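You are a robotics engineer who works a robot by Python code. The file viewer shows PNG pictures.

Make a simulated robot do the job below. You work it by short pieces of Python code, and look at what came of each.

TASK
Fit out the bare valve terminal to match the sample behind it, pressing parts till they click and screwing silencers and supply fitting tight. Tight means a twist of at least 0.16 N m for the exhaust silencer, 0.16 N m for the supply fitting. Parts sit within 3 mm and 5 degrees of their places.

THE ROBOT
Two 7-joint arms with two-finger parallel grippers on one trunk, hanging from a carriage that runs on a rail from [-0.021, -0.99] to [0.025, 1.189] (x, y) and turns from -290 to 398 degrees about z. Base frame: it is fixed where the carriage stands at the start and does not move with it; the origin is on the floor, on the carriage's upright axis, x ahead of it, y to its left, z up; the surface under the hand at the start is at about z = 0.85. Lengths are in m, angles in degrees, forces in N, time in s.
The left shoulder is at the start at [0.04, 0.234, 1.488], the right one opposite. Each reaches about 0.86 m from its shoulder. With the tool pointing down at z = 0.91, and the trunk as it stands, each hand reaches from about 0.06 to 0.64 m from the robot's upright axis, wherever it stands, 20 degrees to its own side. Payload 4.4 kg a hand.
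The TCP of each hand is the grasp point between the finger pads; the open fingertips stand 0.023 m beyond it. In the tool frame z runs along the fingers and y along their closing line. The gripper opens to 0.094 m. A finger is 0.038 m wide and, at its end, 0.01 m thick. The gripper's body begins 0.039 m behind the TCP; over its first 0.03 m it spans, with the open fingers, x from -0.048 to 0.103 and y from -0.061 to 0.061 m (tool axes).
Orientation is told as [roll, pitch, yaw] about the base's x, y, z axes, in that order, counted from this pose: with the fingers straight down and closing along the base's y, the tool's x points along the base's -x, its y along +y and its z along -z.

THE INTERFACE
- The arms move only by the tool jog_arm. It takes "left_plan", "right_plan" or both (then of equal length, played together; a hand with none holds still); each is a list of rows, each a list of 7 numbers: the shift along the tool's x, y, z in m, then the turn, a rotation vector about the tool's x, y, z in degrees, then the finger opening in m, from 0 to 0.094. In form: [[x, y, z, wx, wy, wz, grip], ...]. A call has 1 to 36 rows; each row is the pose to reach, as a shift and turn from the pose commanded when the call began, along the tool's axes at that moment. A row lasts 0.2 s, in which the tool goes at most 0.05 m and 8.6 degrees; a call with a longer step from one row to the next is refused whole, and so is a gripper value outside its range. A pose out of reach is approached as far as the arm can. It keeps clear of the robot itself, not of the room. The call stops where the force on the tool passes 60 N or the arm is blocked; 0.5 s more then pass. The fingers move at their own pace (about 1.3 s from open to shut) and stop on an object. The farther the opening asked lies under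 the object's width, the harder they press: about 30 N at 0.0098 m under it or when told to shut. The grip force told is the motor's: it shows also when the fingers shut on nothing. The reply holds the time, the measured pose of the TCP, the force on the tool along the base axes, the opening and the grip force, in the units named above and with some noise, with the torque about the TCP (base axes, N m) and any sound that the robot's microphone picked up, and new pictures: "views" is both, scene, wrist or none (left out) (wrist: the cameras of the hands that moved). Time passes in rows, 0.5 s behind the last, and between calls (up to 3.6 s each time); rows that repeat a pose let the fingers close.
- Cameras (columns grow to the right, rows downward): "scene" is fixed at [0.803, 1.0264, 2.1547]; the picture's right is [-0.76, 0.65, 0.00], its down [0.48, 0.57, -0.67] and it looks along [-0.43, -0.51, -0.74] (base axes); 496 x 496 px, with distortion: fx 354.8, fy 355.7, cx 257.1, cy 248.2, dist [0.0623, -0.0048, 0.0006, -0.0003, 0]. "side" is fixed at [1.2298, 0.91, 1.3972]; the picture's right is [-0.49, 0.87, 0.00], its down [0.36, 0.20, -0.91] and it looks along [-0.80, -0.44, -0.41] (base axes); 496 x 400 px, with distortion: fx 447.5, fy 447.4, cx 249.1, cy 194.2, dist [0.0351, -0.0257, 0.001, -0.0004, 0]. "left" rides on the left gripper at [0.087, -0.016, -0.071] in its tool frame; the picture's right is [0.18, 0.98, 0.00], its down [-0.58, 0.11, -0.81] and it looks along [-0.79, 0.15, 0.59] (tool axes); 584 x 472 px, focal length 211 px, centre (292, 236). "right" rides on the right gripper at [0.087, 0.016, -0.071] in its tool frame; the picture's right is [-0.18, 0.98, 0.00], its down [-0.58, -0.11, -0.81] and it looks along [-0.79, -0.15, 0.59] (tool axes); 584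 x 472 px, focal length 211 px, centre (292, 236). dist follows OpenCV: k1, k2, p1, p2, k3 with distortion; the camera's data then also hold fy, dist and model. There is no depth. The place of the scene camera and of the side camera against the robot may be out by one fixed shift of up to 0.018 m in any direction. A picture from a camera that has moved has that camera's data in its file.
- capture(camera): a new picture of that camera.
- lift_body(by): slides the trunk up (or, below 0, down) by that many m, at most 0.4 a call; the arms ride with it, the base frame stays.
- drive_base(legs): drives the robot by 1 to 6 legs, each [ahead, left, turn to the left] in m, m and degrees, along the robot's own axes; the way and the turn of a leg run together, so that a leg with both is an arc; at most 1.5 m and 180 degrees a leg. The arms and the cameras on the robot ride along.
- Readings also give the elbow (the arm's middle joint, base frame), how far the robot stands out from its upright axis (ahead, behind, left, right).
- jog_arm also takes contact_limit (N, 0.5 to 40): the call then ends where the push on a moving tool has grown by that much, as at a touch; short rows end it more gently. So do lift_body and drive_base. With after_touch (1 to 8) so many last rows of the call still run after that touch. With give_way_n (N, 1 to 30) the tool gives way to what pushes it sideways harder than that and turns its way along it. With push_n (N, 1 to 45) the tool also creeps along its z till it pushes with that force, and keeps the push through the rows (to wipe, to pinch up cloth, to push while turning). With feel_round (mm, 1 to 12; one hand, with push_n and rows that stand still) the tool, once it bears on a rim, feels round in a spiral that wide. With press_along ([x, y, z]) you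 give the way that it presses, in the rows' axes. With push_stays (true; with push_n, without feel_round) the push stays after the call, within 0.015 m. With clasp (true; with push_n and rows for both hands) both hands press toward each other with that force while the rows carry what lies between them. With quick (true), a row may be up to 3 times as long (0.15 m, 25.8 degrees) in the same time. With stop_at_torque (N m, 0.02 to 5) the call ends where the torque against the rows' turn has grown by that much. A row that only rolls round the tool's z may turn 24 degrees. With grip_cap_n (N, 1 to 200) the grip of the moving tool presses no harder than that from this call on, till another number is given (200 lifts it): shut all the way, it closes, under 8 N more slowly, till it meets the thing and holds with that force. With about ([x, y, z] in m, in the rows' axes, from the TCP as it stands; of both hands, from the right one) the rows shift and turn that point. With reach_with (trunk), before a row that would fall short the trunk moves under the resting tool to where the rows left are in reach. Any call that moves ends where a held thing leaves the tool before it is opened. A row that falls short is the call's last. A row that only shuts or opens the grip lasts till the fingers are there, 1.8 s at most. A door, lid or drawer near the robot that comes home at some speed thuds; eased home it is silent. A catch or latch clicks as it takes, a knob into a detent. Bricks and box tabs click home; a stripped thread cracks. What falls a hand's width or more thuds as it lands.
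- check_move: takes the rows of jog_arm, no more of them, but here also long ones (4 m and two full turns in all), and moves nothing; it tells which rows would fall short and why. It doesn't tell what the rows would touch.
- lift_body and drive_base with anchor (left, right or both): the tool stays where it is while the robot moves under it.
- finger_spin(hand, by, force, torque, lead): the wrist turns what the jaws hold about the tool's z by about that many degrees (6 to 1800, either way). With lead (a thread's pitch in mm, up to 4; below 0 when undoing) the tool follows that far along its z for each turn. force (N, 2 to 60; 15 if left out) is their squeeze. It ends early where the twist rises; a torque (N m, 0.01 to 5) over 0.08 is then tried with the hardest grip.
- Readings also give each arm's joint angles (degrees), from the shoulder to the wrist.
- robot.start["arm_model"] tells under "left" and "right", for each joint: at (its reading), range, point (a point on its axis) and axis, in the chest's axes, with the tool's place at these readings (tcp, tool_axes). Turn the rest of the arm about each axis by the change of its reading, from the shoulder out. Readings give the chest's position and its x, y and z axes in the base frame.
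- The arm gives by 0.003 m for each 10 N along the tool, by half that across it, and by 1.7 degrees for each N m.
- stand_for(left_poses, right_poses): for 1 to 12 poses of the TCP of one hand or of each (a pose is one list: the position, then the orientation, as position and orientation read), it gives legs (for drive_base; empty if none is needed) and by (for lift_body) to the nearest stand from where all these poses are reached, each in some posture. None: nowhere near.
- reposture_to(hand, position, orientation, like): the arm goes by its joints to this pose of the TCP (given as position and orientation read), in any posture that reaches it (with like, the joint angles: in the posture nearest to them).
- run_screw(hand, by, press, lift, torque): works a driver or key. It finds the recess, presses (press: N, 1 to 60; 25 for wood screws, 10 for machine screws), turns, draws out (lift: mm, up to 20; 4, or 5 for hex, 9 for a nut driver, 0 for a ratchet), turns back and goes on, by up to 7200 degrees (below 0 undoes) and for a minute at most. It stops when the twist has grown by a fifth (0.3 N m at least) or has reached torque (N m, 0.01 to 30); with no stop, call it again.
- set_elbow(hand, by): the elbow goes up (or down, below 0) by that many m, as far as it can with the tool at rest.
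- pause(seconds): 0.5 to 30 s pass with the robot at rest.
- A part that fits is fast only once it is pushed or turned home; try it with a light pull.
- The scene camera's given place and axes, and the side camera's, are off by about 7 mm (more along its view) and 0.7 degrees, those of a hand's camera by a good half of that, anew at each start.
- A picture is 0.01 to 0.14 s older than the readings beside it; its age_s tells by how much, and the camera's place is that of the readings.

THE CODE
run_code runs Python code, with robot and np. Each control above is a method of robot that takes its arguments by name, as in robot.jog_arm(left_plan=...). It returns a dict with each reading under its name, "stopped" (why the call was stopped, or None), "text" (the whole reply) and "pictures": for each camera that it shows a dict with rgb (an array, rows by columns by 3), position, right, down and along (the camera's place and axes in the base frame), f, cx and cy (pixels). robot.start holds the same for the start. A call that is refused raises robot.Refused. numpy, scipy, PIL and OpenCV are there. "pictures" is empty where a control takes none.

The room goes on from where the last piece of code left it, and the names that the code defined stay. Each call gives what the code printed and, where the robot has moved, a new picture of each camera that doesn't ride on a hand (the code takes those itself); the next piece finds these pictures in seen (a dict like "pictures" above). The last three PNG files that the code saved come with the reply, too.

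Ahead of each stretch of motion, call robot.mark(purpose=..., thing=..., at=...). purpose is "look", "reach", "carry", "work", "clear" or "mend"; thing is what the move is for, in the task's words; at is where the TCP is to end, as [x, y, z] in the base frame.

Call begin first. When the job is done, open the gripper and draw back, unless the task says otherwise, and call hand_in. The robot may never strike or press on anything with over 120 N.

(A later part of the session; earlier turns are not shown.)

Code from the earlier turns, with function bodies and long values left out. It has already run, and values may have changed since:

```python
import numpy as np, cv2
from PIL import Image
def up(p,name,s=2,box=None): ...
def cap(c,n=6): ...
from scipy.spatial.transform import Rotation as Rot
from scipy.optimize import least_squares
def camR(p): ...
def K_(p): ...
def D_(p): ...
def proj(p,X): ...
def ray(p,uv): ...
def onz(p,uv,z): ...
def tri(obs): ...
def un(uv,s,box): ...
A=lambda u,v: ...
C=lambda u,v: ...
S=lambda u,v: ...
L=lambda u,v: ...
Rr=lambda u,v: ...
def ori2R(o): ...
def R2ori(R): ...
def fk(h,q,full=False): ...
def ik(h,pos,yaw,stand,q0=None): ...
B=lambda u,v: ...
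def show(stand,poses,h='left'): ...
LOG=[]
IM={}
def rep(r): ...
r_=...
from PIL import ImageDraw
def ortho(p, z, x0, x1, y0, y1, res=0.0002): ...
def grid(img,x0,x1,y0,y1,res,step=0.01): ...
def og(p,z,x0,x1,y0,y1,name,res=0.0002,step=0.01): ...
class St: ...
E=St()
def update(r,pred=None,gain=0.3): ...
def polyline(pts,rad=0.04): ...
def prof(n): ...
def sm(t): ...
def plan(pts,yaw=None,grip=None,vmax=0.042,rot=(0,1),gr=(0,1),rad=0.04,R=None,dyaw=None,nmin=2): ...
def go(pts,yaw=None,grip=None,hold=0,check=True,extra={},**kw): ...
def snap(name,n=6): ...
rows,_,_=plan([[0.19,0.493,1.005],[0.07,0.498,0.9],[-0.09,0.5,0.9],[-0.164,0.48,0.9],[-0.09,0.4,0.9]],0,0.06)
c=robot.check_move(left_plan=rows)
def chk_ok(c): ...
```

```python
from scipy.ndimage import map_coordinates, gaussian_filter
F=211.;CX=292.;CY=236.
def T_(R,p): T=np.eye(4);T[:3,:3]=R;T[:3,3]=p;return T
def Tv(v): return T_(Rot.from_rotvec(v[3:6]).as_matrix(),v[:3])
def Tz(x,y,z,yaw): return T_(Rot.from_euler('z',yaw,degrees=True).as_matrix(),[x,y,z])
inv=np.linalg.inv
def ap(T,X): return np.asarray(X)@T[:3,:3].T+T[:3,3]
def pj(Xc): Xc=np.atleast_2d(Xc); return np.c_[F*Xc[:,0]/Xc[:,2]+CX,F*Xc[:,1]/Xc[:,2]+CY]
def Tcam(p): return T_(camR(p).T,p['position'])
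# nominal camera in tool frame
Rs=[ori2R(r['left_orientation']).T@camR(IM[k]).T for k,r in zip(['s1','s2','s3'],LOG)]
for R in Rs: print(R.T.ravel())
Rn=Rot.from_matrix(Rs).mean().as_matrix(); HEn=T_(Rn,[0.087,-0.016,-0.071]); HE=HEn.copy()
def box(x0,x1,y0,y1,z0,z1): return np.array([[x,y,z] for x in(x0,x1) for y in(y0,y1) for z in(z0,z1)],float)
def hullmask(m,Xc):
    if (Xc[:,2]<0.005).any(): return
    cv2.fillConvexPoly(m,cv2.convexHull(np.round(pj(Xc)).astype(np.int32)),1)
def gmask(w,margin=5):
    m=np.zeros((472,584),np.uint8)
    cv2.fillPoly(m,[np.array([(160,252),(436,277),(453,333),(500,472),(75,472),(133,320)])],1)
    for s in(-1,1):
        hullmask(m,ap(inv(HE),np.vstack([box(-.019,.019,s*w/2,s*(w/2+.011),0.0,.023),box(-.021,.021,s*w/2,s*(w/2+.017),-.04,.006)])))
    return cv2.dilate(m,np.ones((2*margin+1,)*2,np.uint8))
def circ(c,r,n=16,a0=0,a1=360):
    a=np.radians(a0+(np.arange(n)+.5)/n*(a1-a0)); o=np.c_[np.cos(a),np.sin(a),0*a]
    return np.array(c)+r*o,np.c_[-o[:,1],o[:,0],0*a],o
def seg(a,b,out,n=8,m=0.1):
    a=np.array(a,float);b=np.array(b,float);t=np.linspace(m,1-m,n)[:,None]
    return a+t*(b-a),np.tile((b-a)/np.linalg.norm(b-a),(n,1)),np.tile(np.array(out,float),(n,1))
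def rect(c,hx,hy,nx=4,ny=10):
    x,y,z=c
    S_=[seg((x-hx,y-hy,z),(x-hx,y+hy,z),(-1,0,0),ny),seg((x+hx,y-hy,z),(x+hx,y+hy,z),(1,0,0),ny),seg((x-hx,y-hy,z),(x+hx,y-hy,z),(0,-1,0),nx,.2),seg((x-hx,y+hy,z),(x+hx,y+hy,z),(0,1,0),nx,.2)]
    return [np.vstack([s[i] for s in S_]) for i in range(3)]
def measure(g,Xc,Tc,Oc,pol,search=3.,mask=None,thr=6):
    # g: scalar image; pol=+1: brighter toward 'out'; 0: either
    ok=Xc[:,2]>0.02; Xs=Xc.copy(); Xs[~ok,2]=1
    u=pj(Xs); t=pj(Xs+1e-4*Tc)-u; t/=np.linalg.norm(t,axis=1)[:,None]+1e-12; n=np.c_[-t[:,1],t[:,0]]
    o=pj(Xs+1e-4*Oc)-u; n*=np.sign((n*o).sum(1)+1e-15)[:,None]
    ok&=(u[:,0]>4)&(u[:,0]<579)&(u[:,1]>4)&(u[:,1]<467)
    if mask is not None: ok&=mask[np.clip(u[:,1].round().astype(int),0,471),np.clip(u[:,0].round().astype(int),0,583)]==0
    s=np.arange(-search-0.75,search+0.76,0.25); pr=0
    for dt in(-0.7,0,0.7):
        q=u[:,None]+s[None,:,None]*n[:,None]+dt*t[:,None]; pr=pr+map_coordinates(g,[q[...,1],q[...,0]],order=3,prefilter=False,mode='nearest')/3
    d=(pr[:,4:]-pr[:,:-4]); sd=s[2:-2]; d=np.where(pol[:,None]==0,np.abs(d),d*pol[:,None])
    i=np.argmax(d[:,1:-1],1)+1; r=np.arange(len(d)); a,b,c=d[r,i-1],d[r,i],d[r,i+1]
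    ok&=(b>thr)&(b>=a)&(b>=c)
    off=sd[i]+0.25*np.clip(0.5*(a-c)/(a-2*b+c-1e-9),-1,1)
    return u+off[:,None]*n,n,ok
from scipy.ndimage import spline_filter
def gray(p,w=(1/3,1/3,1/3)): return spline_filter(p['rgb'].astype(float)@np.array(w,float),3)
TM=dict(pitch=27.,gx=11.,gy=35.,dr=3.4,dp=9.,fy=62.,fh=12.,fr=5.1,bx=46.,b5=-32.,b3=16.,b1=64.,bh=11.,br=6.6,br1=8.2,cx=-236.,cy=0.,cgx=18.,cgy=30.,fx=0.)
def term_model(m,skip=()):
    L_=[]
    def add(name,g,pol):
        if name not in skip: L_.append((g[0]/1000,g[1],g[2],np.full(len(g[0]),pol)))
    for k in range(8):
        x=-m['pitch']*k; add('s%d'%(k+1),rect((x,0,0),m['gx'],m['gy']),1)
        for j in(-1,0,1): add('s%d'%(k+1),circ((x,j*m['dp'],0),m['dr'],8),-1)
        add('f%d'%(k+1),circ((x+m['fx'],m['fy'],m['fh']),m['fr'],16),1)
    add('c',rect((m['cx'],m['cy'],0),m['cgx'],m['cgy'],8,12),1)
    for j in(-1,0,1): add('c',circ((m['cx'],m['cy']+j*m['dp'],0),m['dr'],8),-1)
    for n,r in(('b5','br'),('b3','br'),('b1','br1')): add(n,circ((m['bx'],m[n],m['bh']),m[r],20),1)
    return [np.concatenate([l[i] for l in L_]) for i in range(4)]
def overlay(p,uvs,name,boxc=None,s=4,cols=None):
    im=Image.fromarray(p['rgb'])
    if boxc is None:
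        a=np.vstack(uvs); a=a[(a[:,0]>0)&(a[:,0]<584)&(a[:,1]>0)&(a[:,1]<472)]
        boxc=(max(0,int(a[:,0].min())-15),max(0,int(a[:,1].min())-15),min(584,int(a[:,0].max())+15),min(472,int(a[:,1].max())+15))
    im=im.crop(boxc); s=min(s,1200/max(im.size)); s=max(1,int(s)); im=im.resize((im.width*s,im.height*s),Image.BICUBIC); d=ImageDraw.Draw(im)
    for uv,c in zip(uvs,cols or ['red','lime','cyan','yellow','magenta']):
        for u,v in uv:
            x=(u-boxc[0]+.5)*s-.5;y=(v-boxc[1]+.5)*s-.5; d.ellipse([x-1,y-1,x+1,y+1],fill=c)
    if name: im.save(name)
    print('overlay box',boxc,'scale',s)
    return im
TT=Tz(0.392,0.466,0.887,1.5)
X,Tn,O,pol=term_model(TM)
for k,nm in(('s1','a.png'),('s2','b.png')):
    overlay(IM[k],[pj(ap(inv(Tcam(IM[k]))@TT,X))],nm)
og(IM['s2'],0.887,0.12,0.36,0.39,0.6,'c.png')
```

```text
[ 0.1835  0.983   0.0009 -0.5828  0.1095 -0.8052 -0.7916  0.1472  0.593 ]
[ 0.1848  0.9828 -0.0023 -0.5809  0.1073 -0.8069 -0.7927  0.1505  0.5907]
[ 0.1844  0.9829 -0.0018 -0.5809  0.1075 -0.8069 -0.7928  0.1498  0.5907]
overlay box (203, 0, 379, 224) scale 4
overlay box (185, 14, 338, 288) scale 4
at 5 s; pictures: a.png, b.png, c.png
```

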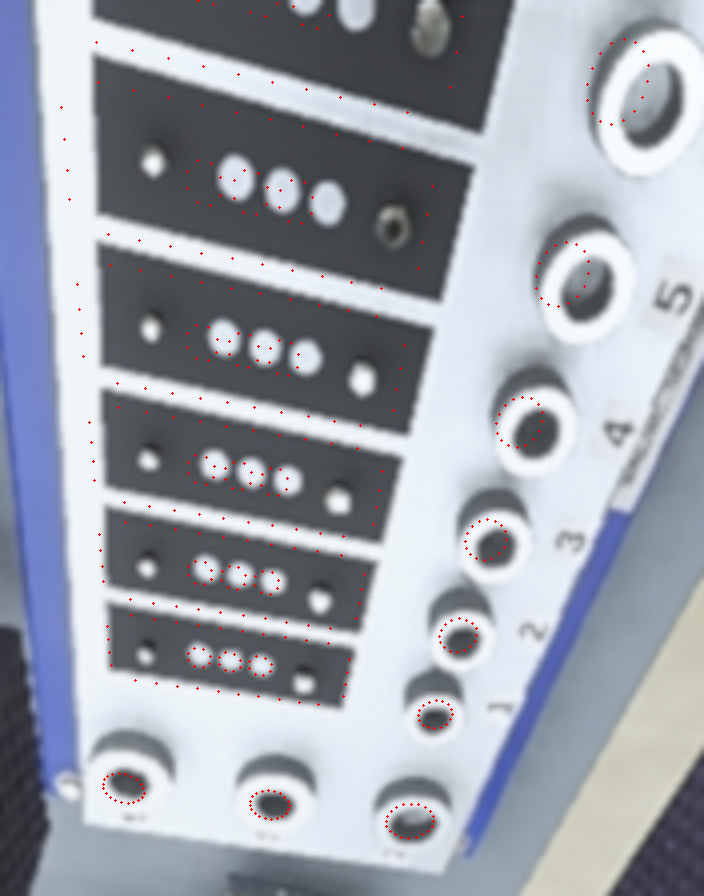

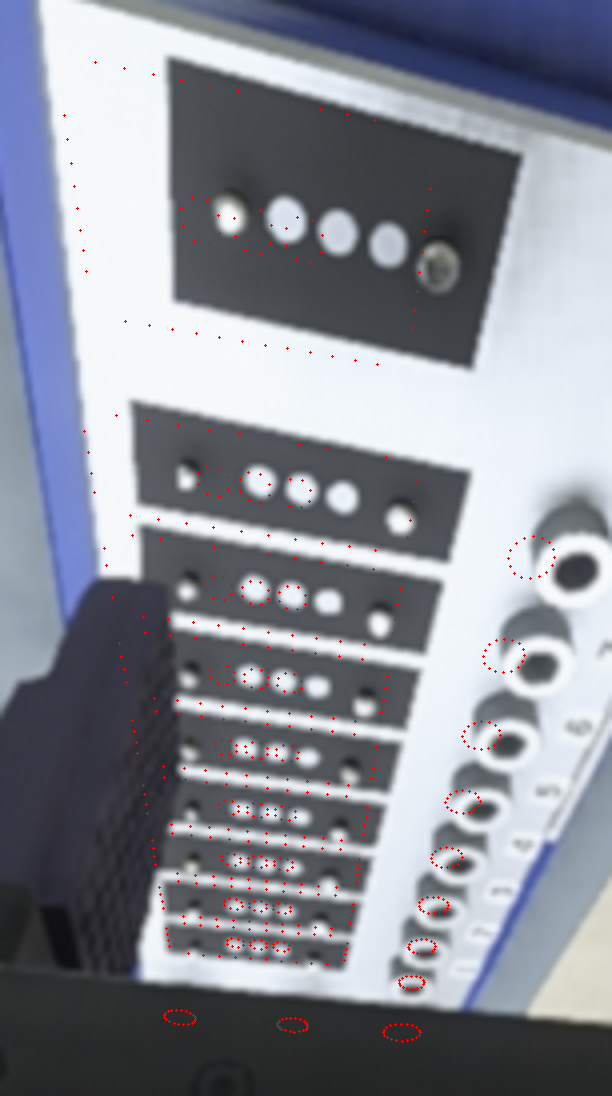

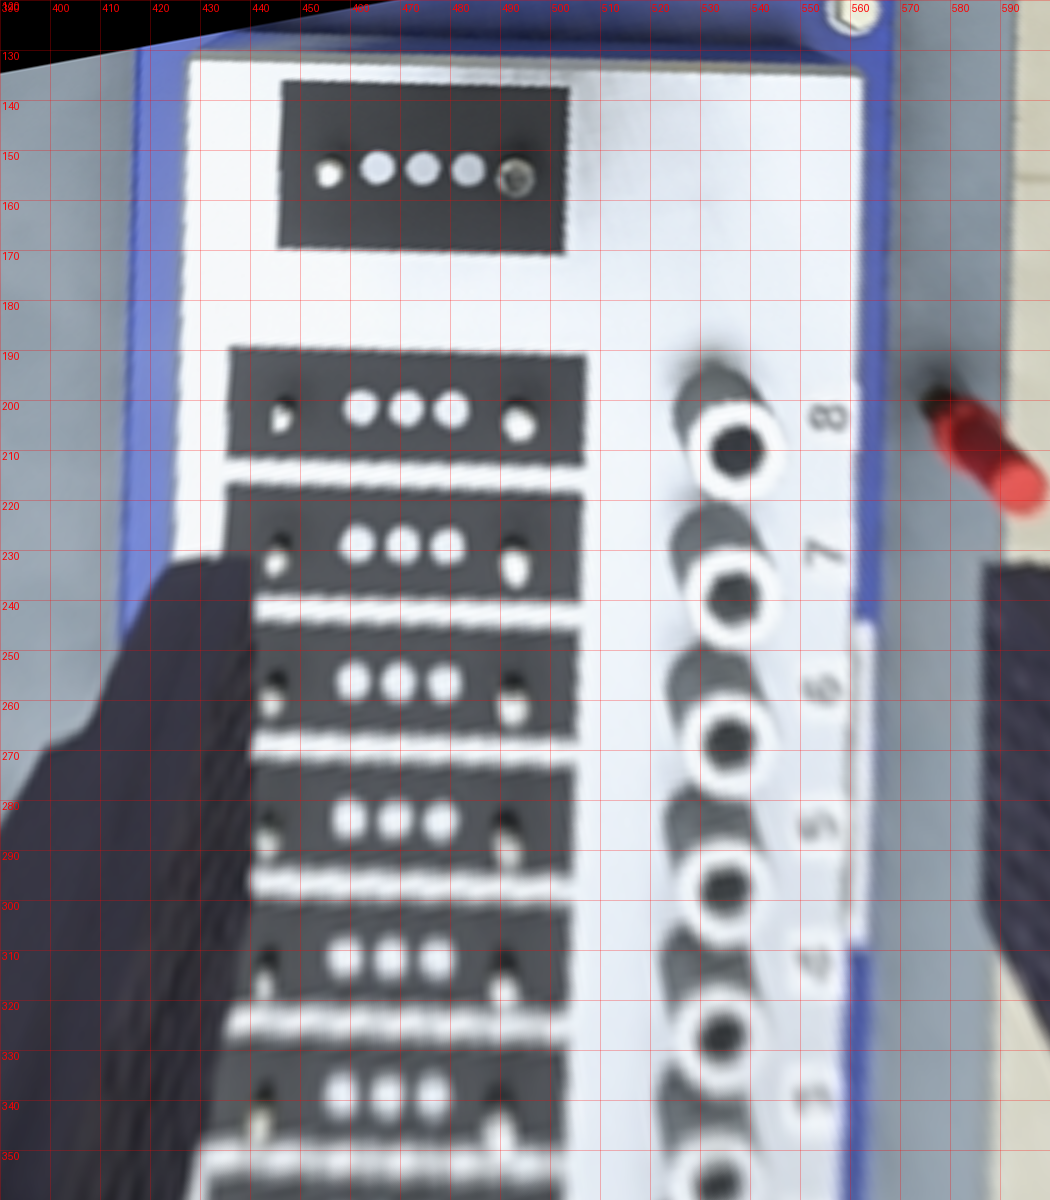

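```python
TT=Tz(0.391,0.466,0.887,-1.6); TM.update(cx=-237.,cgx=17.,cgy=29.,cy=2.)
def pnp_init(k,pairs):
    Xo=np.array([a for a,b in pairs],float)/1000; uv=np.array([b for a,b in pairs],float)
    T0=inv(Tcam(IM[k]))@TT
    s=least_squares(lambda v:(pj(ap(T0@Tv(v),Xo))-uv).ravel(),np.zeros(6)); return T0@Tv(s.x)
def o2uv(k,x,y,z): return proj(IM[k],[[x/1000,y/1000,z]])[0]
CT={}
CT['s1']=pnp_init('s1',[((0,0,0),o2uv('s1',386.7,466.3,.893)),((-108,0,0),o2uv('s1',281.4,469.4,.893)),((-97,-35,0),o2uv('s1',291,434.8,.893)),((-97,35,0),o2uv('s1',292.6,503.7,.893)),((11,-35,0),o2uv('s1',396.3,431.8,.893)),((11,35,0),o2uv('s1',398,500.5,.893))])
CT['s0']=pnp_init('s0',[((0,0,0),o2uv('s0',389.7,464.8,.893)),((-108,0,0),o2uv('s0',283.1,467.7,.893)),((-97,-35,0),o2uv('s0',293,432.5,.893)),((-97,35,0),o2uv('s0',294.6,502.5,.893)),((11,-35,0),o2uv('s0',399.3,430,.893)),((11,35,0),o2uv('s0',401,499.7,.893))])
CT['s2']=pnp_init('s2',[((-189,0,0),o2uv('s2',201.8,471.3,.887)),((-54,0,0),o2uv('s2',339,467.5,.887)),((-200,-35,0),o2uv('s2',189.2,436,.887)),((-200,35,0),o2uv('s2',191,507.3,.887)),((-237,2,0),o2uv('s2',153.6,474.6,.887)),((-70,35,0),o2uv('s2',323,503.7,.887))])
def fit_term_joint(keys,free,iters=(3,2,1.5,1.5)):
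    global TM
    G={k:gray(IM[k]) for k in keys}; Mk={k:gmask(IM[k]['w']) for k in keys}
    for se in iters:
        X,Tn,O,pol=term_model(TM); ms={}
        for k in keys:
            T=CT[k]; ms[k]=measure(G[k],ap(T,X),Tn@T[:3,:3].T,O@T[:3,:3].T,pol,se,Mk[k],10)
        def f(v):
            m=dict(TM); 
            for i,n in enumerate(free): m[n]+=v[6*len(keys)+i]
            X=term_model(m)[0]; out=[]
            for j,k in enumerate(keys):
                u,n,ok=ms[k]; d=((pj(ap(CT[k]@Tv(v[6*j:6*j+6]/1000),X))-u)*n).sum(1)+v[-1]*pol; out.append(d[ok])
            return np.concatenate(out+[v[6*len(keys):-1]*0.05])
        s=least_squares(f,np.zeros(6*len(keys)+len(free)+1),loss='cauchy',f_scale=0.25)
        for j,k in enumerate(keys): CT[k]=CT[k]@Tv(s.x[6*j:6*j+6]/1000)
        for i,n in enumerate(free): TM[n]+=s.x[6*len(keys)+i]
        print('n',len(s.fun),'med',np.median(abs(s.fun)).round(3),'bias',s.x[-1].round(3))
    print({k:round(float(v),2) for k,v in TM.items()})
fit_term_joint(['s0','s1','s2'],[k for k in TM if k not in('pitch',)])
def showT(T): return np.round(T[:3,3]*1000,2),np.round(Rot.from_matrix(T[:3,:3]).as_euler('xyz',degrees=True),2)
for k in CT: print(k,showT(Tcam(IM[k])@CT[k]),showT(T_(IM[k]['R'],IM[k]['tcp'])@HE@CT[k]))
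X=term_model(TM)[0]
for k,nm in(('s1','a.png'),('s2','b.png')): overlay(IM[k],[pj(ap(CT[k],X))],nm)
```

```text
n 1403 med 0.105 bias -0.433
n 1407 med 0.1 bias -0.417
n 1407 med 0.101 bias -0.417
n 1407 med 0.101 bias -0.417
{'pitch': 27.0, 'gx': 11.46, 'gy': 35.87, 'dr': 2.89, 'dp': 9.02, 'fy': 61.95, 'fh': 12.27, 'fr': 5.33, 'bx': 45.19, 'b5': -27.87, 'b3': 19.75, 'b1': 67.54, 'bh': 11.5, 'br': 6.79, 'br1': 8.76, 'cx': -236.53, 'cy': 2.01, 'cgx': 16.95, 'cgy': 28.89, 'fx': -0.01}
s1 (array([390.55, 466.21, 887.23]), array([-0.24, -0.5 , -1.59])) (array([391.16, 465.8 , 887.97]), array([-0.1 , -0.58, -1.55]))
s0 (array([391.9 , 464.76, 887.87]), array([-0.59, -0.58, -1.53])) (array([392.6 , 466.3 , 888.17]), array([-0.36, -0.69, -1.57]))
s2 (array([389.62, 466.14, 889.67]), array([-0.26, -0.42, -1.57])) (array([391.53, 463.23, 889.22]), array([-0.34, -0.38, -1.6 ]))
overlay box (210, 0, 388, 225) scale 4
overlay box (202, 14, 349, 290) scale 4
at 5 s; pictures: a.png, b.png
```

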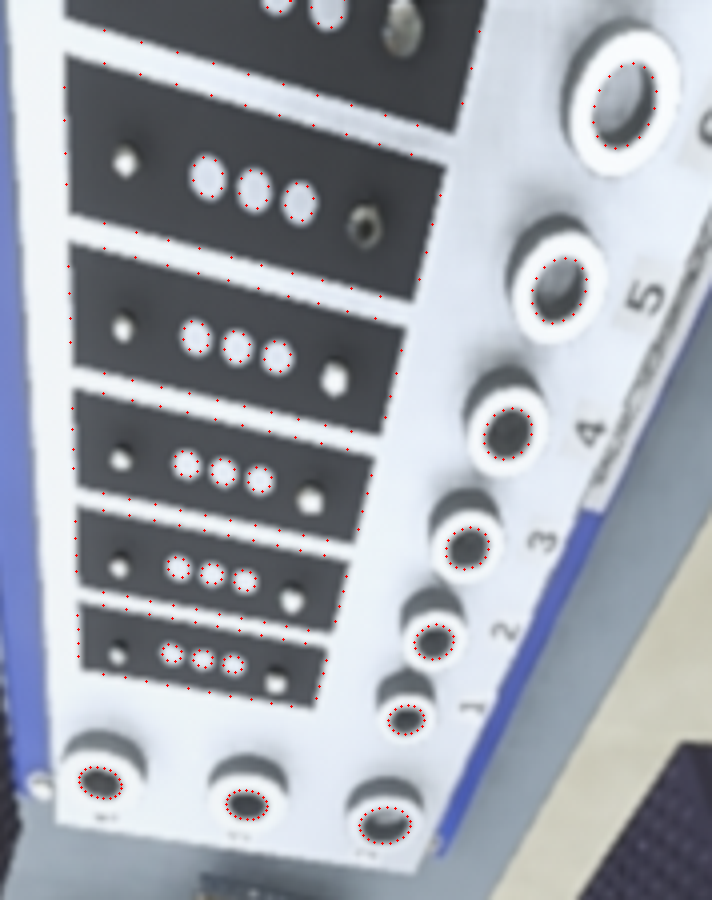

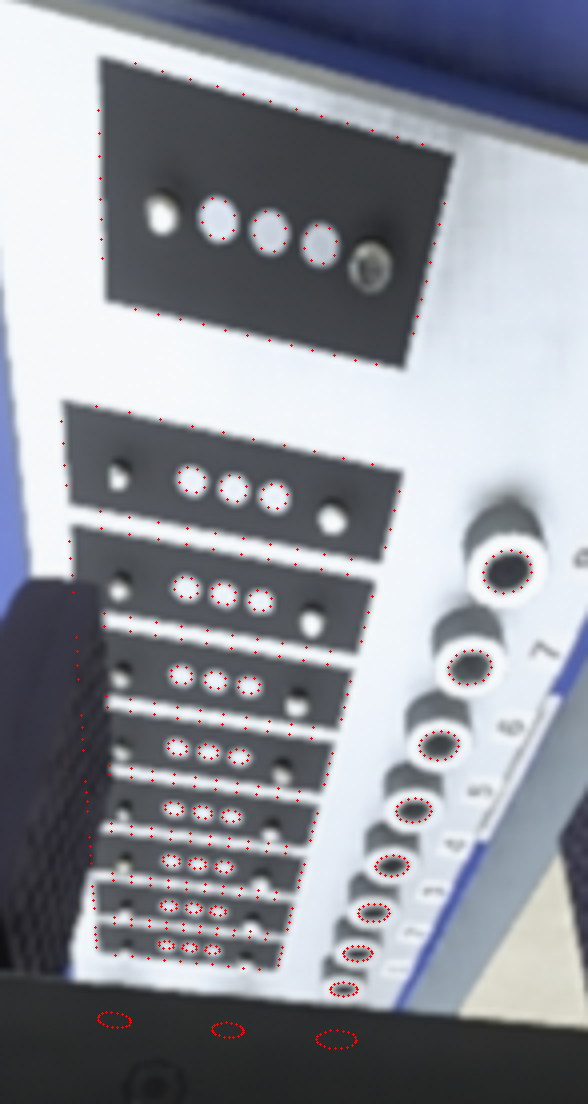

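```python
# camera rotation from level terminal
dR=[]
for k in CT:
    Rw=IM[k]['R']; Rt=Rot.from_euler('z',-1.57,degrees=True).as_matrix()
    dR.append(Rw.T@Rt@CT[k][:3,:3].T); dR.append(Rn@camR(IM[k])@Rt@CT[k][:3,:3].T)
HE[:3,:3]=Rot.from_matrix(dR).mean().as_matrix(); print(Rot.from_matrix(HE[:3,:3]@Rn.T).as_rotvec(degrees=True))
def fing(w):
    L_=[]
    for s in(-1,1):
        y=s*w/2
        L_+=[seg((.019,y,-.03),(.019,y,.023),(1,0,0),20,0)[0],seg((-.019,y,-.03),(-.019,y,.023),(1,0,0),20,0)[0],seg((-.019,y,.023),(.019,y,.023),(1,0,0),20,0)[0],seg((.019,y,.023),(.019,y+s*.01,.023),(1,0,0),8,0)[0]]
    return np.vstack(L_)
def bright(p,g=0.55):
    q=dict(p); q['rgb']=(255*(p['rgb']/255.)**g).astype(np.uint8); return q
overlay(bright(IM['s0']),[pj(ap(inv(HE),fing(0.0941)))],'a.png',(115,145,245,275),9)
overlay(bright(IM['s0']),[pj(ap(inv(HE),fing(0.0941)))],'b.png',(335,170,465,300),9)
overlay(bright(IM['s3']),[pj(ap(inv(HE),fing(0.03)))],'c.png',(215,115,385,285),7)
```

```text
[-0.33    0.5171  0.0001]
overlay box (115, 145, 245, 275) scale 9
overlay box (335, 170, 465, 300) scale 9
overlay box (215, 115, 385, 285) scale 7
at 5 s; pictures: a.png, b.png, c.png
```

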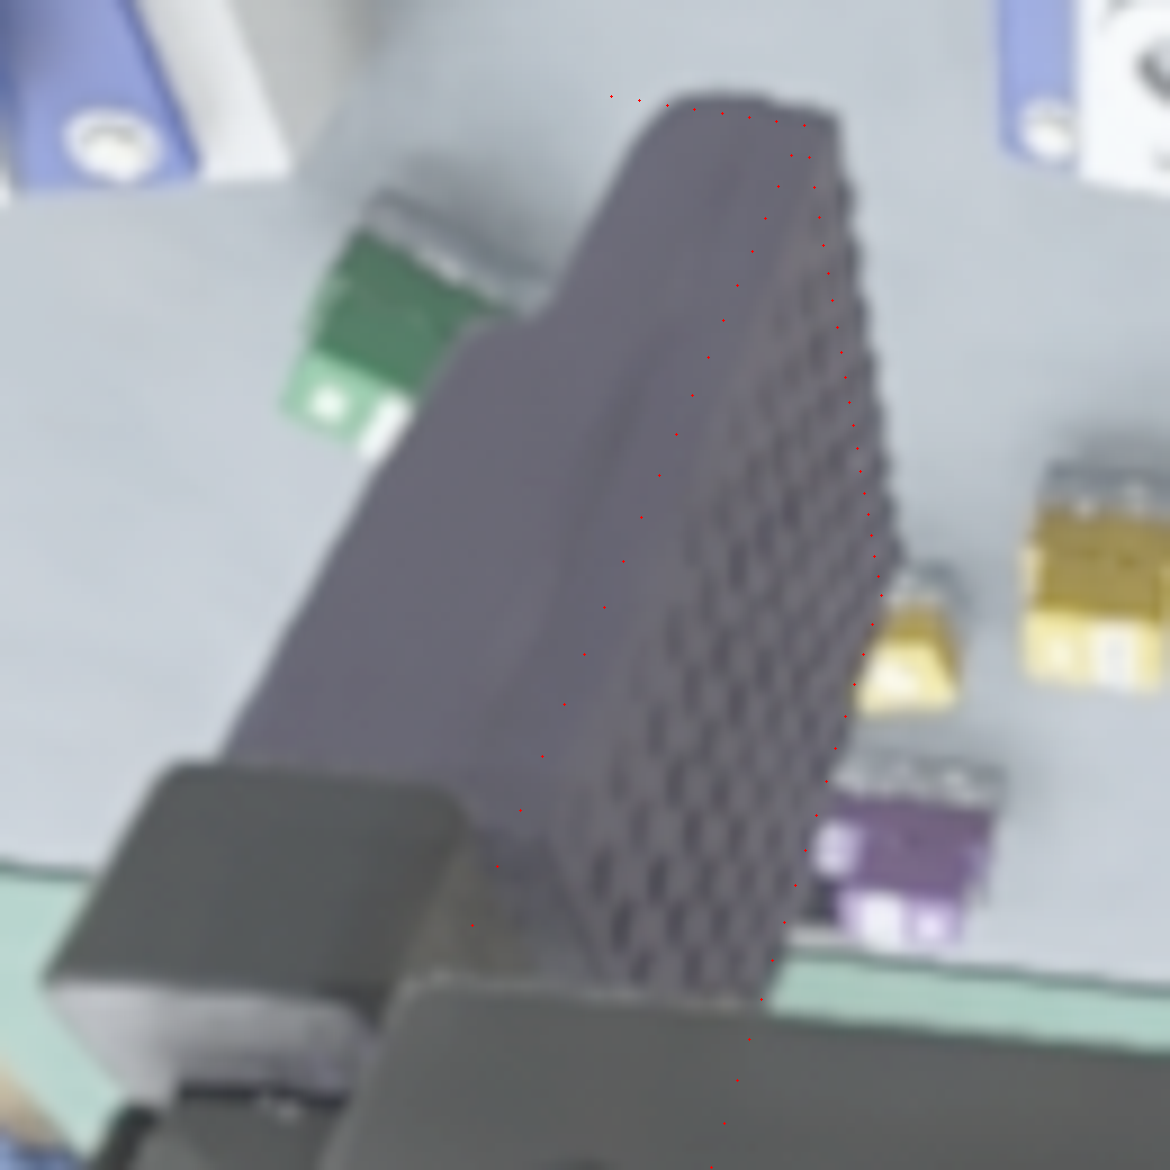

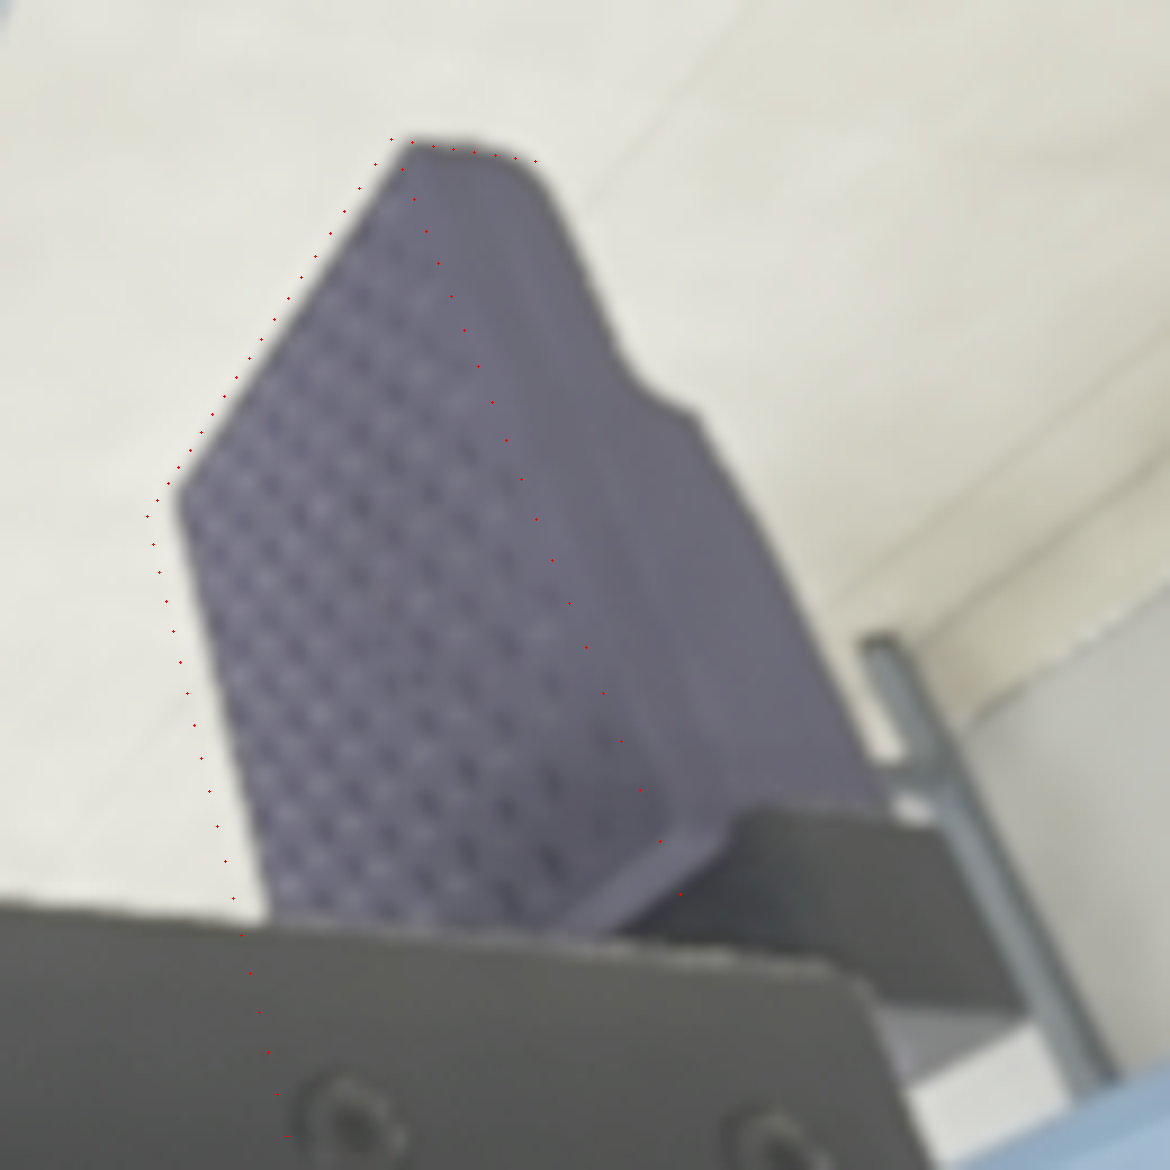

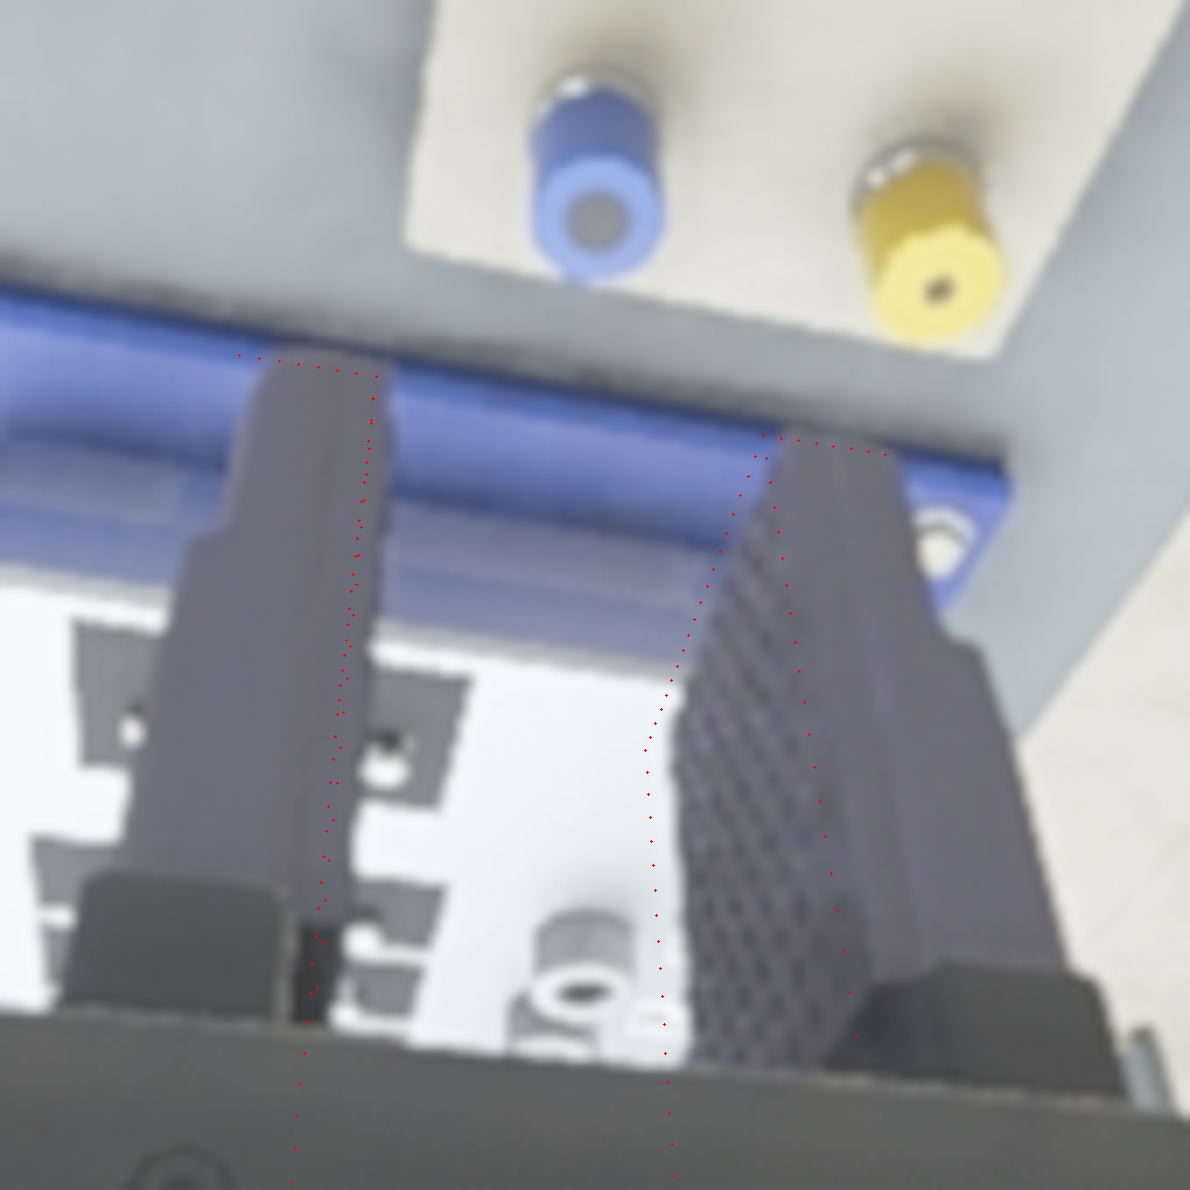

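```python
def fmodel(w,hw=.019,zt=.023):
    L_=[]
    for s in(-1,1):
        y=s*w/2
        if s>0 or w>0.05:
            L_+=[seg((-hw,y,0.0),(-hw,y,zt),(-1,0,0),14,.1),seg((-hw,y,zt),(hw,y,zt),(0,0,1),14,.08)]
        else:
            L_+=[seg((hw,y,-0.015),(hw,y,0.012),(0,1,0),14,.1)]
        L_+=[seg((hw,y,zt),(hw,y+s*.005,zt),(0,0,1),4,.3)]
    return [np.vstack([l[i] for l in L_]) for i in range(3)]
keys=['s0','s1','s2','s3']; W={'s0':.0941,'s1':.0941,'s2':.0756,'s3':.030}
H=HE.copy(); H[1,3]-=0.0012; ex=np.zeros(3)
for se in(3,2,1.5):
    ms={}
    for k in keys:
        X,Tn,O=fmodel(W[k]+(ex[2]/1000 if k=='s2' else 0),.019+ex[0]/1000,.023); T=inv(H)
        ms[k]=measure(gray(IM[k]),ap(T,X),Tn@T[:3,:3].T,O@T[:3,:3].T,np.ones(len(X)),se,None,8)
    def f(v):
        Hh=H.copy(); Hh[:3,3]+=v[:3]/1000; Hh[:3,:3]=Rot.from_rotvec(np.radians(v[3:6])).as_matrix()@H[:3,:3]; out=[]
        for k in keys:
            X=fmodel(W[k]+((ex[2]+v[8])/1000 if k=='s2' else 0),.019+(ex[0]+v[6])/1000,.023)[0]; u,n,ok=ms[k]
            out.append((((pj(ap(inv(Hh),X))-u)*n).sum(1)-0.3+v[7])[ok])
        return np.concatenate(out+[Rot.from_matrix(Hh[:3,:3]@HE[:3,:3].T).as_rotvec(degrees=True)*3,[(ex[0]+v[6])*0.5,v[7]*0.5]])
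    s=least_squares(f,np.zeros(9),loss='cauchy',f_scale=0.3); v=s.x
    H[:3,3]+=v[:3]/1000; H[:3,:3]=Rot.from_rotvec(np.radians(v[3:6])).as_matrix()@H[:3,:3]; ex+=[v[6],0,v[8]]
    print(H[:3,3]*1000,Rot.from_matrix(H[:3,:3]@HE[:3,:3].T).as_rotvec(degrees=True),ex,v[7],np.median(abs(s.fun)),len(s.fun))
print(np.sqrt(np.diag(inv(s.jac.T@s.jac)))*0.2)
```

```text
[ 86.1103 -18.5266 -72.8423] [-0.0155  0.0201 -0.5655] [-0.6139  0.     -0.0437] -0.2536851406815788 0.1073055447438103 232
[ 86.1242 -18.5249 -72.8138] [-0.0227  0.0116 -0.5584] [-0.6252  0.     -0.0252] -0.2483026258311377 0.11631728660132817 239
[ 86.125  -18.5112 -72.8081] [-0.0175  0.0106 -0.5547] [-0.6337  0.     -0.0284] -0.23934889724111055 0.11604280277539439 237
[0.1441 0.1347 0.1744 0.0451 0.0642 0.036  0.0745 0.1109 0.0594]
at 5 s; pictures: none, as the robot has not moved
```

```python
HEf=H.copy(); HE=H.copy()
def Ttool(p): return T_(p['R'],p['tcp'])
def Tw(p): return Ttool(p)@HE
def rayw(T,uv): d=T[:3,:3]@np.array([(uv[0]-CX)/F,(uv[1]-CY)/F,1]); return T[:3,3],d/np.linalg.norm(d)
def hit(T,uv,z): o,d=rayw(T,uv); return o+d*(z-o[2])/d[2]
for k in CT: print(k,showT(Tcam(IM[k])@inv(HEn)@HE@CT[k]),showT(Tw(IM[k])@CT[k]))
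def fitcirc(p,T,c,r,pol=1,w=(1/3,1/3,1/3),se=(3,2,1.5),mask=None,a=(0,360),fixr=False,thr=4,n=32):
    g=gray(p,w); c=np.array(c,float); Ti=inv(T)
    for s_ in se:
        X,Tn,O=circ(c,r,n,*a); u,nn,ok=measure(g,ap(Ti,X),Tn@Ti[:3,:3].T,O@Ti[:3,:3].T,np.full(len(X),pol),s_,mask,thr)
        f=lambda v:np.r_[((pj(ap(Ti,circ(c+[v[0]/1000,v[1]/1000,0],r+v[2]/1000,n,*a)[0]))-u)*nn).sum(1)[ok],v[2]*(100 if fixr else 0.01)]
        s=least_squares(f,np.zeros(3),loss='cauchy',f_scale=0.3); c=c+[s.x[0]/1000,s.x[1]/1000,0]; r+=s.x[2]/1000
    return c,r,ok.sum(),np.median(abs(s.fun))
p=IM['s3']; T=Tw(p)
pts={'B1':(781,381),'Y1':(908,407),'B3':(1084,39),'h1':(816,197),'h2':(958,232),'ra':(709,389),'rb':(927,432),'scr':(516,435),'scr2':(908,501),'f8':(776,666),'sil':(338,215)}
for z in(0.86,0.865,0.88,0.885,0.89):
    print(z,{n:np.round(hit(T,un(uv,2.6,(0,0)),z)[:2]*1000,1) for n,uv in pts.items()})
c=hit(T,un(pts['B1'],2.6,(0,0)),0.885); print(fitcirc(p,T,c,0.004,1,(0,0,1)))
```

```text
s1 (array([389.49, 466.5 , 887.56]), array([ 0.09,  0.04, -1.04])) (array([390.1 , 466.09, 888.3 ]), array([ 0.23, -0.05, -1.  ]))
s0 (array([389.91, 465.66, 888.2 ]), array([-0.26, -0.04, -0.98])) (array([390.61, 467.2 , 888.5 ]), array([-0.03, -0.15, -1.01]))
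s2 (array([388.96, 467.51, 888.74]), array([ 0.07,  0.11, -1.01])) (array([390.86, 464.6 , 888.29]), array([-0.01,  0.15, -1.05]))
0.86 {'B1': array([ 82.9, 508.4]), 'Y1': array([ 84. , 555.4]), 'B3': array([-10. , 557.1]), 'h1': array([ 29.9, 506. ]), 'h2': array([ 30.2, 547.2]), 'ra': array([ 90.6, 484.4]), 'rb': array([ 92.5, 566.6]), 'scr': array([122.9, 415.3]), 'scr2': array([125.8, 573.3]), 'f8': array([268.2, 547.1]), 'sil': array([ 58.5, 378.9])}
0.865 {'B1': array([ 80.1, 507.6]), 'Y1': array([ 81.2, 553.3]), 'B3': array([-10.2, 555. ]), 'h1': array([ 28.5, 505.3]), 'h2': array([ 28.8, 545.3]), 'ra': array([ 87.5, 484.3]), 'rb': array([ 89.4, 564.2]), 'scr': array([118.9, 417.2]), 'scr2': array([121.8, 570.7]), 'f8': array([260.2, 545.2]), 'sil': array([ 56.4, 381.8])}
0.88 {'B1': array([ 71.5, 505.3]), 'Y1': array([ 72.5, 547. ]), 'B3': array([-10.9, 548.5]), 'h1': array([ 24.5, 503.2]), 'h2': array([ 24.7, 539.7]), 'ra': array([ 78.3, 484. ]), 'rb': array([ 80. , 556.9]), 'scr': array([107. , 422.7]), 'scr2': array([109.6, 562.9]), 'f8': array([235.9, 539.6]), 'sil': array([ 49.9, 390.4])}
0.885 {'B1': array([ 68.7, 504.5]), 'Y1': array([ 69.7, 544.9]), 'B3': array([-11.1, 546.4]), 'h1': array([ 23.1, 502.5]), 'h2': array([ 23.4, 537.8]), 'ra': array([ 75.3, 483.9]), 'rb': array([ 76.9, 554.5]), 'scr': array([103. , 424.6]), 'scr2': array([105.5, 560.3]), 'f8': array([227.8, 537.7]), 'sil': array([ 47.7, 393.3])}
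0.89 {'B1': array([ 65.8, 503.7]), 'Y1': array([ 66.8, 542.8]), 'B3': array([-11.3, 544.2]), 'h1': array([ 21.8, 501.7]), 'h2': array([ 22., 536.]), 'ra': array([ 72.2, 483.8]), 'rb': array([ 73.8, 552.1]), 'scr': array([ 99. , 426.4]), 'scr2': array([101.5, 557.7]), 'f8': array([219.8, 535.9]), 'sil': array([ 45.6, 396.2])}
(array([0.0688, 0.5044, 0.885 ]), np.float64(0.003647047781103493), np.int64(32), np.float64(0.03604072242556336))
at 5 s; pictures: none, as the robot has not moved
```

```python
YT=-1.02
def grip(g,n=1,**kw):
    r=rep(robot.jog_arm(left_plan=[[0,0,0,0,0,0,g]]*n,**kw)); E.g=g; update(r,E.p); return r
robot.mark(purpose='reach',thing='blue fitting for port 1',at=[0.0683,0.5043,0.893])
go([[0.0683,0.5043,0.925],[0.0683,0.5043,0.893]],YT,0.026,vmax=0.025); snap('s4')
grip(0.0); snap('s5')
ims=[overlay(bright(IM[k],0.7),[np.zeros((0,2))],None,(230,120,370,280),4) for k in('s4','s5')]
def side_by(ims,name):
    W_=sum(i.width for i in ims);H_=max(i.height for i in ims); o=Image.new('RGB',(W_,H_)); x=0
    for i in ims: o.paste(i,(x,0)); x+=i.width
    o.save(name)
side_by(ims,'a.png')
```

```text
t 5.9 stop None pos [0.0696, 0.5052, 0.8911] ori [0.1, 0.2, -0.7] F [0.4, 1.4, 0.0] T [0.03, -0.02, 0.01] w 0.0268 gf 0.0 q [-50.1, 17.7, 35.8, 114.8, 38.1, -78.5, -23.4] elb [-0.2137, 0.3649, 1.1433]
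    {"left joints allow a turn about the tool's z of": [170.0, -330.0]}
   rows 4 meas-target mm [ 1.3  0.9 -1.9]
t 6.7 stop None pos [0.0672, 0.5034, 0.8911] ori [0.0, 0.4, -0.7] F [0.6, -3.1, 0.3] T [-0.04, 0.03, -0.01] w 0.0147 gf 30.1 q [-50.1, 17.7, 35.8, 114.9, 38.2, -78.6, -23.3] elb [-0.2137, 0.3649, 1.1433]
    {'left_mean force': [0.0, -1.23, 0.42], "left joints allow a turn about the tool's z of": [170.0, -330.0]}
overlay box (230, 120, 370, 280) scale 4
overlay box (230, 120, 370, 280) scale 4
at 7 s; pictures: scene, side, a.png
```

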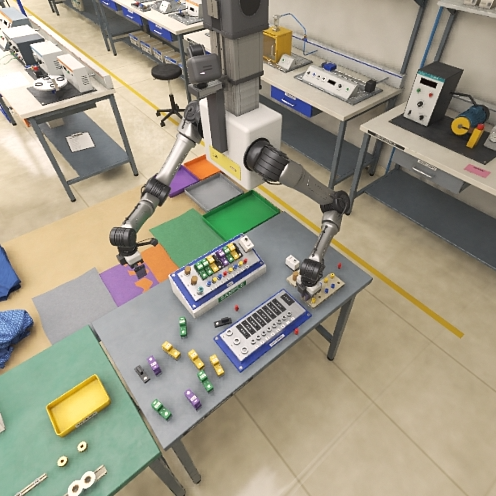

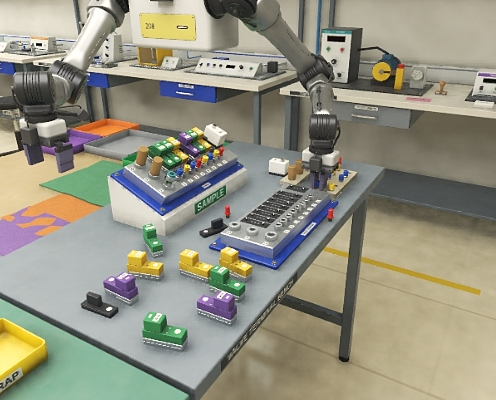

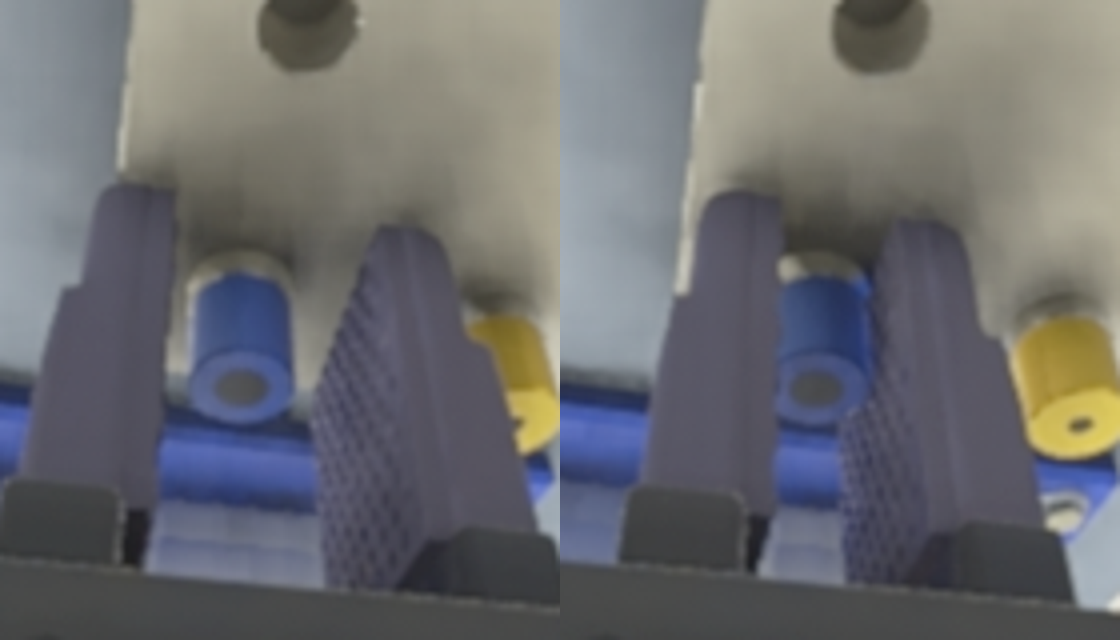

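```python
ims=[overlay(bright(IM[k],0.7),[np.zeros((0,2))],None,(120,0,420,280),2) for k in('s4','s5')]
side_by(ims,'a.png')
def hit_tool(uv,z): return hit(HE,uv,z)
for k,uv in(('s4',un((241,388),4,(230,120))),('s5',un((261,388),4,(230,120)))):
    for z in(0.004,0.005,0.006,0.007):
        c,r,n,e=fitcirc(IM[k],HE,hit_tool(uv,z),0.0036,1,(0,0,1),se=(2,1.5,1.5)); print(k,z,c*1000,round(r*1000,2),n,round(e,2))
    print(IM[k]['position'],IM[k]['tcp'],IM[k]['meas'],(Tcam(IM[k])@inv(HEn))[:3,3],R2ori((Tcam(IM[k])@inv(HEn))[:3,:3]))
a=IM['s4']['rgb'].mean(2).astype(np.float32);b=IM['s5']['rgb'].mean(2).astype(np.float32)
for bx in[(0,0,200,200),(240,20,400,150),(0,220,130,400),(460,0,584,300)]:
    x0,y0,x1,y1=bx; Wm=np.eye(2,3,dtype=np.float32); cc,Wm=cv2.findTransformECC(a[y0:y1,x0:x1],b[y0:y1,x0:x1],Wm,cv2.MOTION_TRANSLATION); print(bx,cc,Wm[:,2])
```

```text
overlay box (120, 0, 420, 280) scale 2
overlay box (120, 0, 420, 280) scale 2
s4 0.004 [ 2.1999 -2.4012  4.    ] 3.71 32 0.07
s4 0.005 [ 1.1073 -2.1915  5.    ] 3.76 32 0.07
s4 0.006 [ 0.0146 -1.9818  6.    ] 3.81 32 0.07
s4 0.007 [-1.0781 -1.772   7.    ] 3.86 32 0.07
[-0.019   0.4912  0.9625] [0.0687 0.5046 0.8924] [0.0696 0.5052 0.8911] [0.0677 0.5063 0.891 ] [ 0.0763  0.3685 -0.6765]
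s5 0.004 [ 2.3373 -0.423   4.    ] 3.72 32 0.06
s5 0.005 [ 1.2464 -0.1875  5.    ] 3.77 32 0.06
s5 0.006 [0.1555 0.048  6.    ] 3.82 32 0.06
s5 0.007 [-0.9354  0.2835  7.    ] 3.86 32 0.06
[-0.0206  0.49    0.9621] [0.0682 0.5042 0.892 ] [0.0672 0.5034 0.8911] [0.0662 0.5049 0.8906] [-0.0986  0.2902 -0.6449]
(0, 0, 200, 200) 0.9884616287400885 [4.3333 0.4092]
(240, 20, 400, 150) 0.9838779052008888 [3.2451 0.7902]
(0, 220, 130, 400) 0.9821289006678184 [ 1.4283 -0.6586]
(460, 0, 584, 300) 0.9922882465162539 [1.5567 1.2183]
at 7 s; pictures: a.png
```

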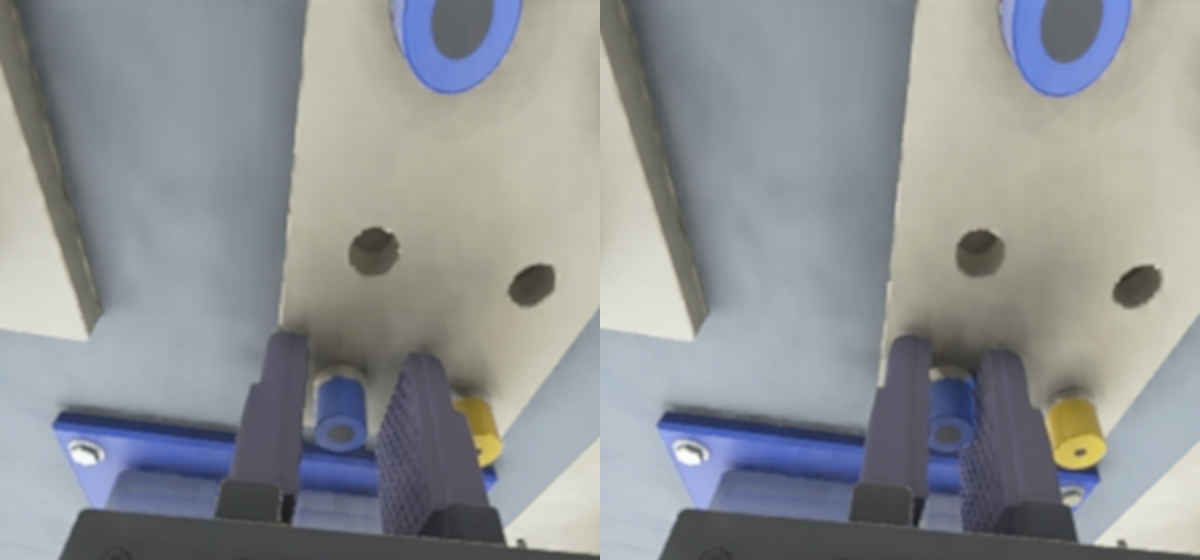

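```python
TT=Tz(0.3902,0.4662,0.8883,YT)
def tp(x,y,z): return ap(TT,np.array([x,y,z])/1000)
def port(k): return np.array([-27.*(k-1),TM['fy'],TM['fh']])
def locate(p,skip=(),extra=None,se=(4,2.5,1.5,1.5),T0=None,show=None,prior=True):
    # camera-from-terminal by edges
    Tp=inv(Tw(p))@TT; T=Tp.copy() if T0 is None else T0.copy(); g=gray(p); mk=gmask(p['w'])
    if extra is not None: mk=np.maximum(mk,extra)
    X,Tn,O,pol=term_model(TM,skip)
    for s_ in se:
        u,n,ok=measure(g,ap(T,X),Tn@T[:3,:3].T,O@T[:3,:3].T,pol,s_,mk,10)
        def f(v):
            Tq=Tv(v[:6]/1000)@T
            return np.r_[(((pj(ap(Tq,X))-u)*n).sum(1)+v[6]*pol)[ok],Rot.from_matrix(Tq[:3,:3]@Tp[:3,:3].T).as_rotvec(degrees=True)*0.8,(v[6]+0.42)*1.0]
        s=least_squares(f,np.r_[np.zeros(6),-0.4],loss='cauchy',f_scale=0.25 if s_<3 else 0.7); T=Tv(s.x[:6]/1000)@T
    p['CT']=T; Tt=TT@inv(T)@inv(HE); p['vis']=Tt
    print('locate n',ok.sum(),'med',np.median(abs(s.fun)).round(3),'bias',s.x[6].round(2),'tcp vis',np.round(Tt[:3,3]*1000,2),np.round(R2ori(Tt[:3,:3]),2),'vis-meas',np.round((Tt[:3,3]-p['meas'])*1000,1),'vis-cam',np.round((Tt[:3,3]-(Tcam(p)@inv(HEn))[:3,3])*1000,1))
    if show: overlay(p,[pj(ap(T,X))[ok]],show)
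    return Tt
h=tp(*port(1)); print(h)
robot.mark(purpose='carry',thing='blue fitting to port 1',at=[h[0],h[1],0.927])
go([[E.p[0],E.p[1],0.962],[h[0]-0.03,h[1],0.962],[h[0],h[1],0.952]],YT,rad=0.035,hold=1); p=snap('s6')
Tt=locate(p,show='a.png')
overlay(bright(p,0.7),[np.zeros((0,2))],'b.png',(230,130,370,270),8)
```

```text
[0.3913 0.5281 0.9006]
t 9.5 stop None pos [0.3918, 0.5271, 0.954] ori [0.2, 0.0, -1.1] F [-1.3, -0.1, 1.0] T [0.0, 0.01, -0.01] w 0.0146 gf 29.8 q [-0.2, 37.6, 10.5, 92.3, 37.2, -98.0, -8.1] elb [0.069, 0.4656, 1.0955]
    {"left joints allow a turn about the tool's z of": [180.0, -270.0]}
   rows 13 meas-target mm [ 0.5 -1.   2. ]
locate n 233 med 0.174 bias -0.38 tcp vis [391.42 528.16 953.2 ] [-0.12 -0.03 -1.4 ] vis-meas [-0.4  1.1 -0.8] vis-cam [1.3 0.5 0. ]
overlay box (84, 0, 350, 224) scale 4
overlay box (230, 130, 370, 270) scale 8
at 9 s; pictures: scene, side, a.png, b.png
```

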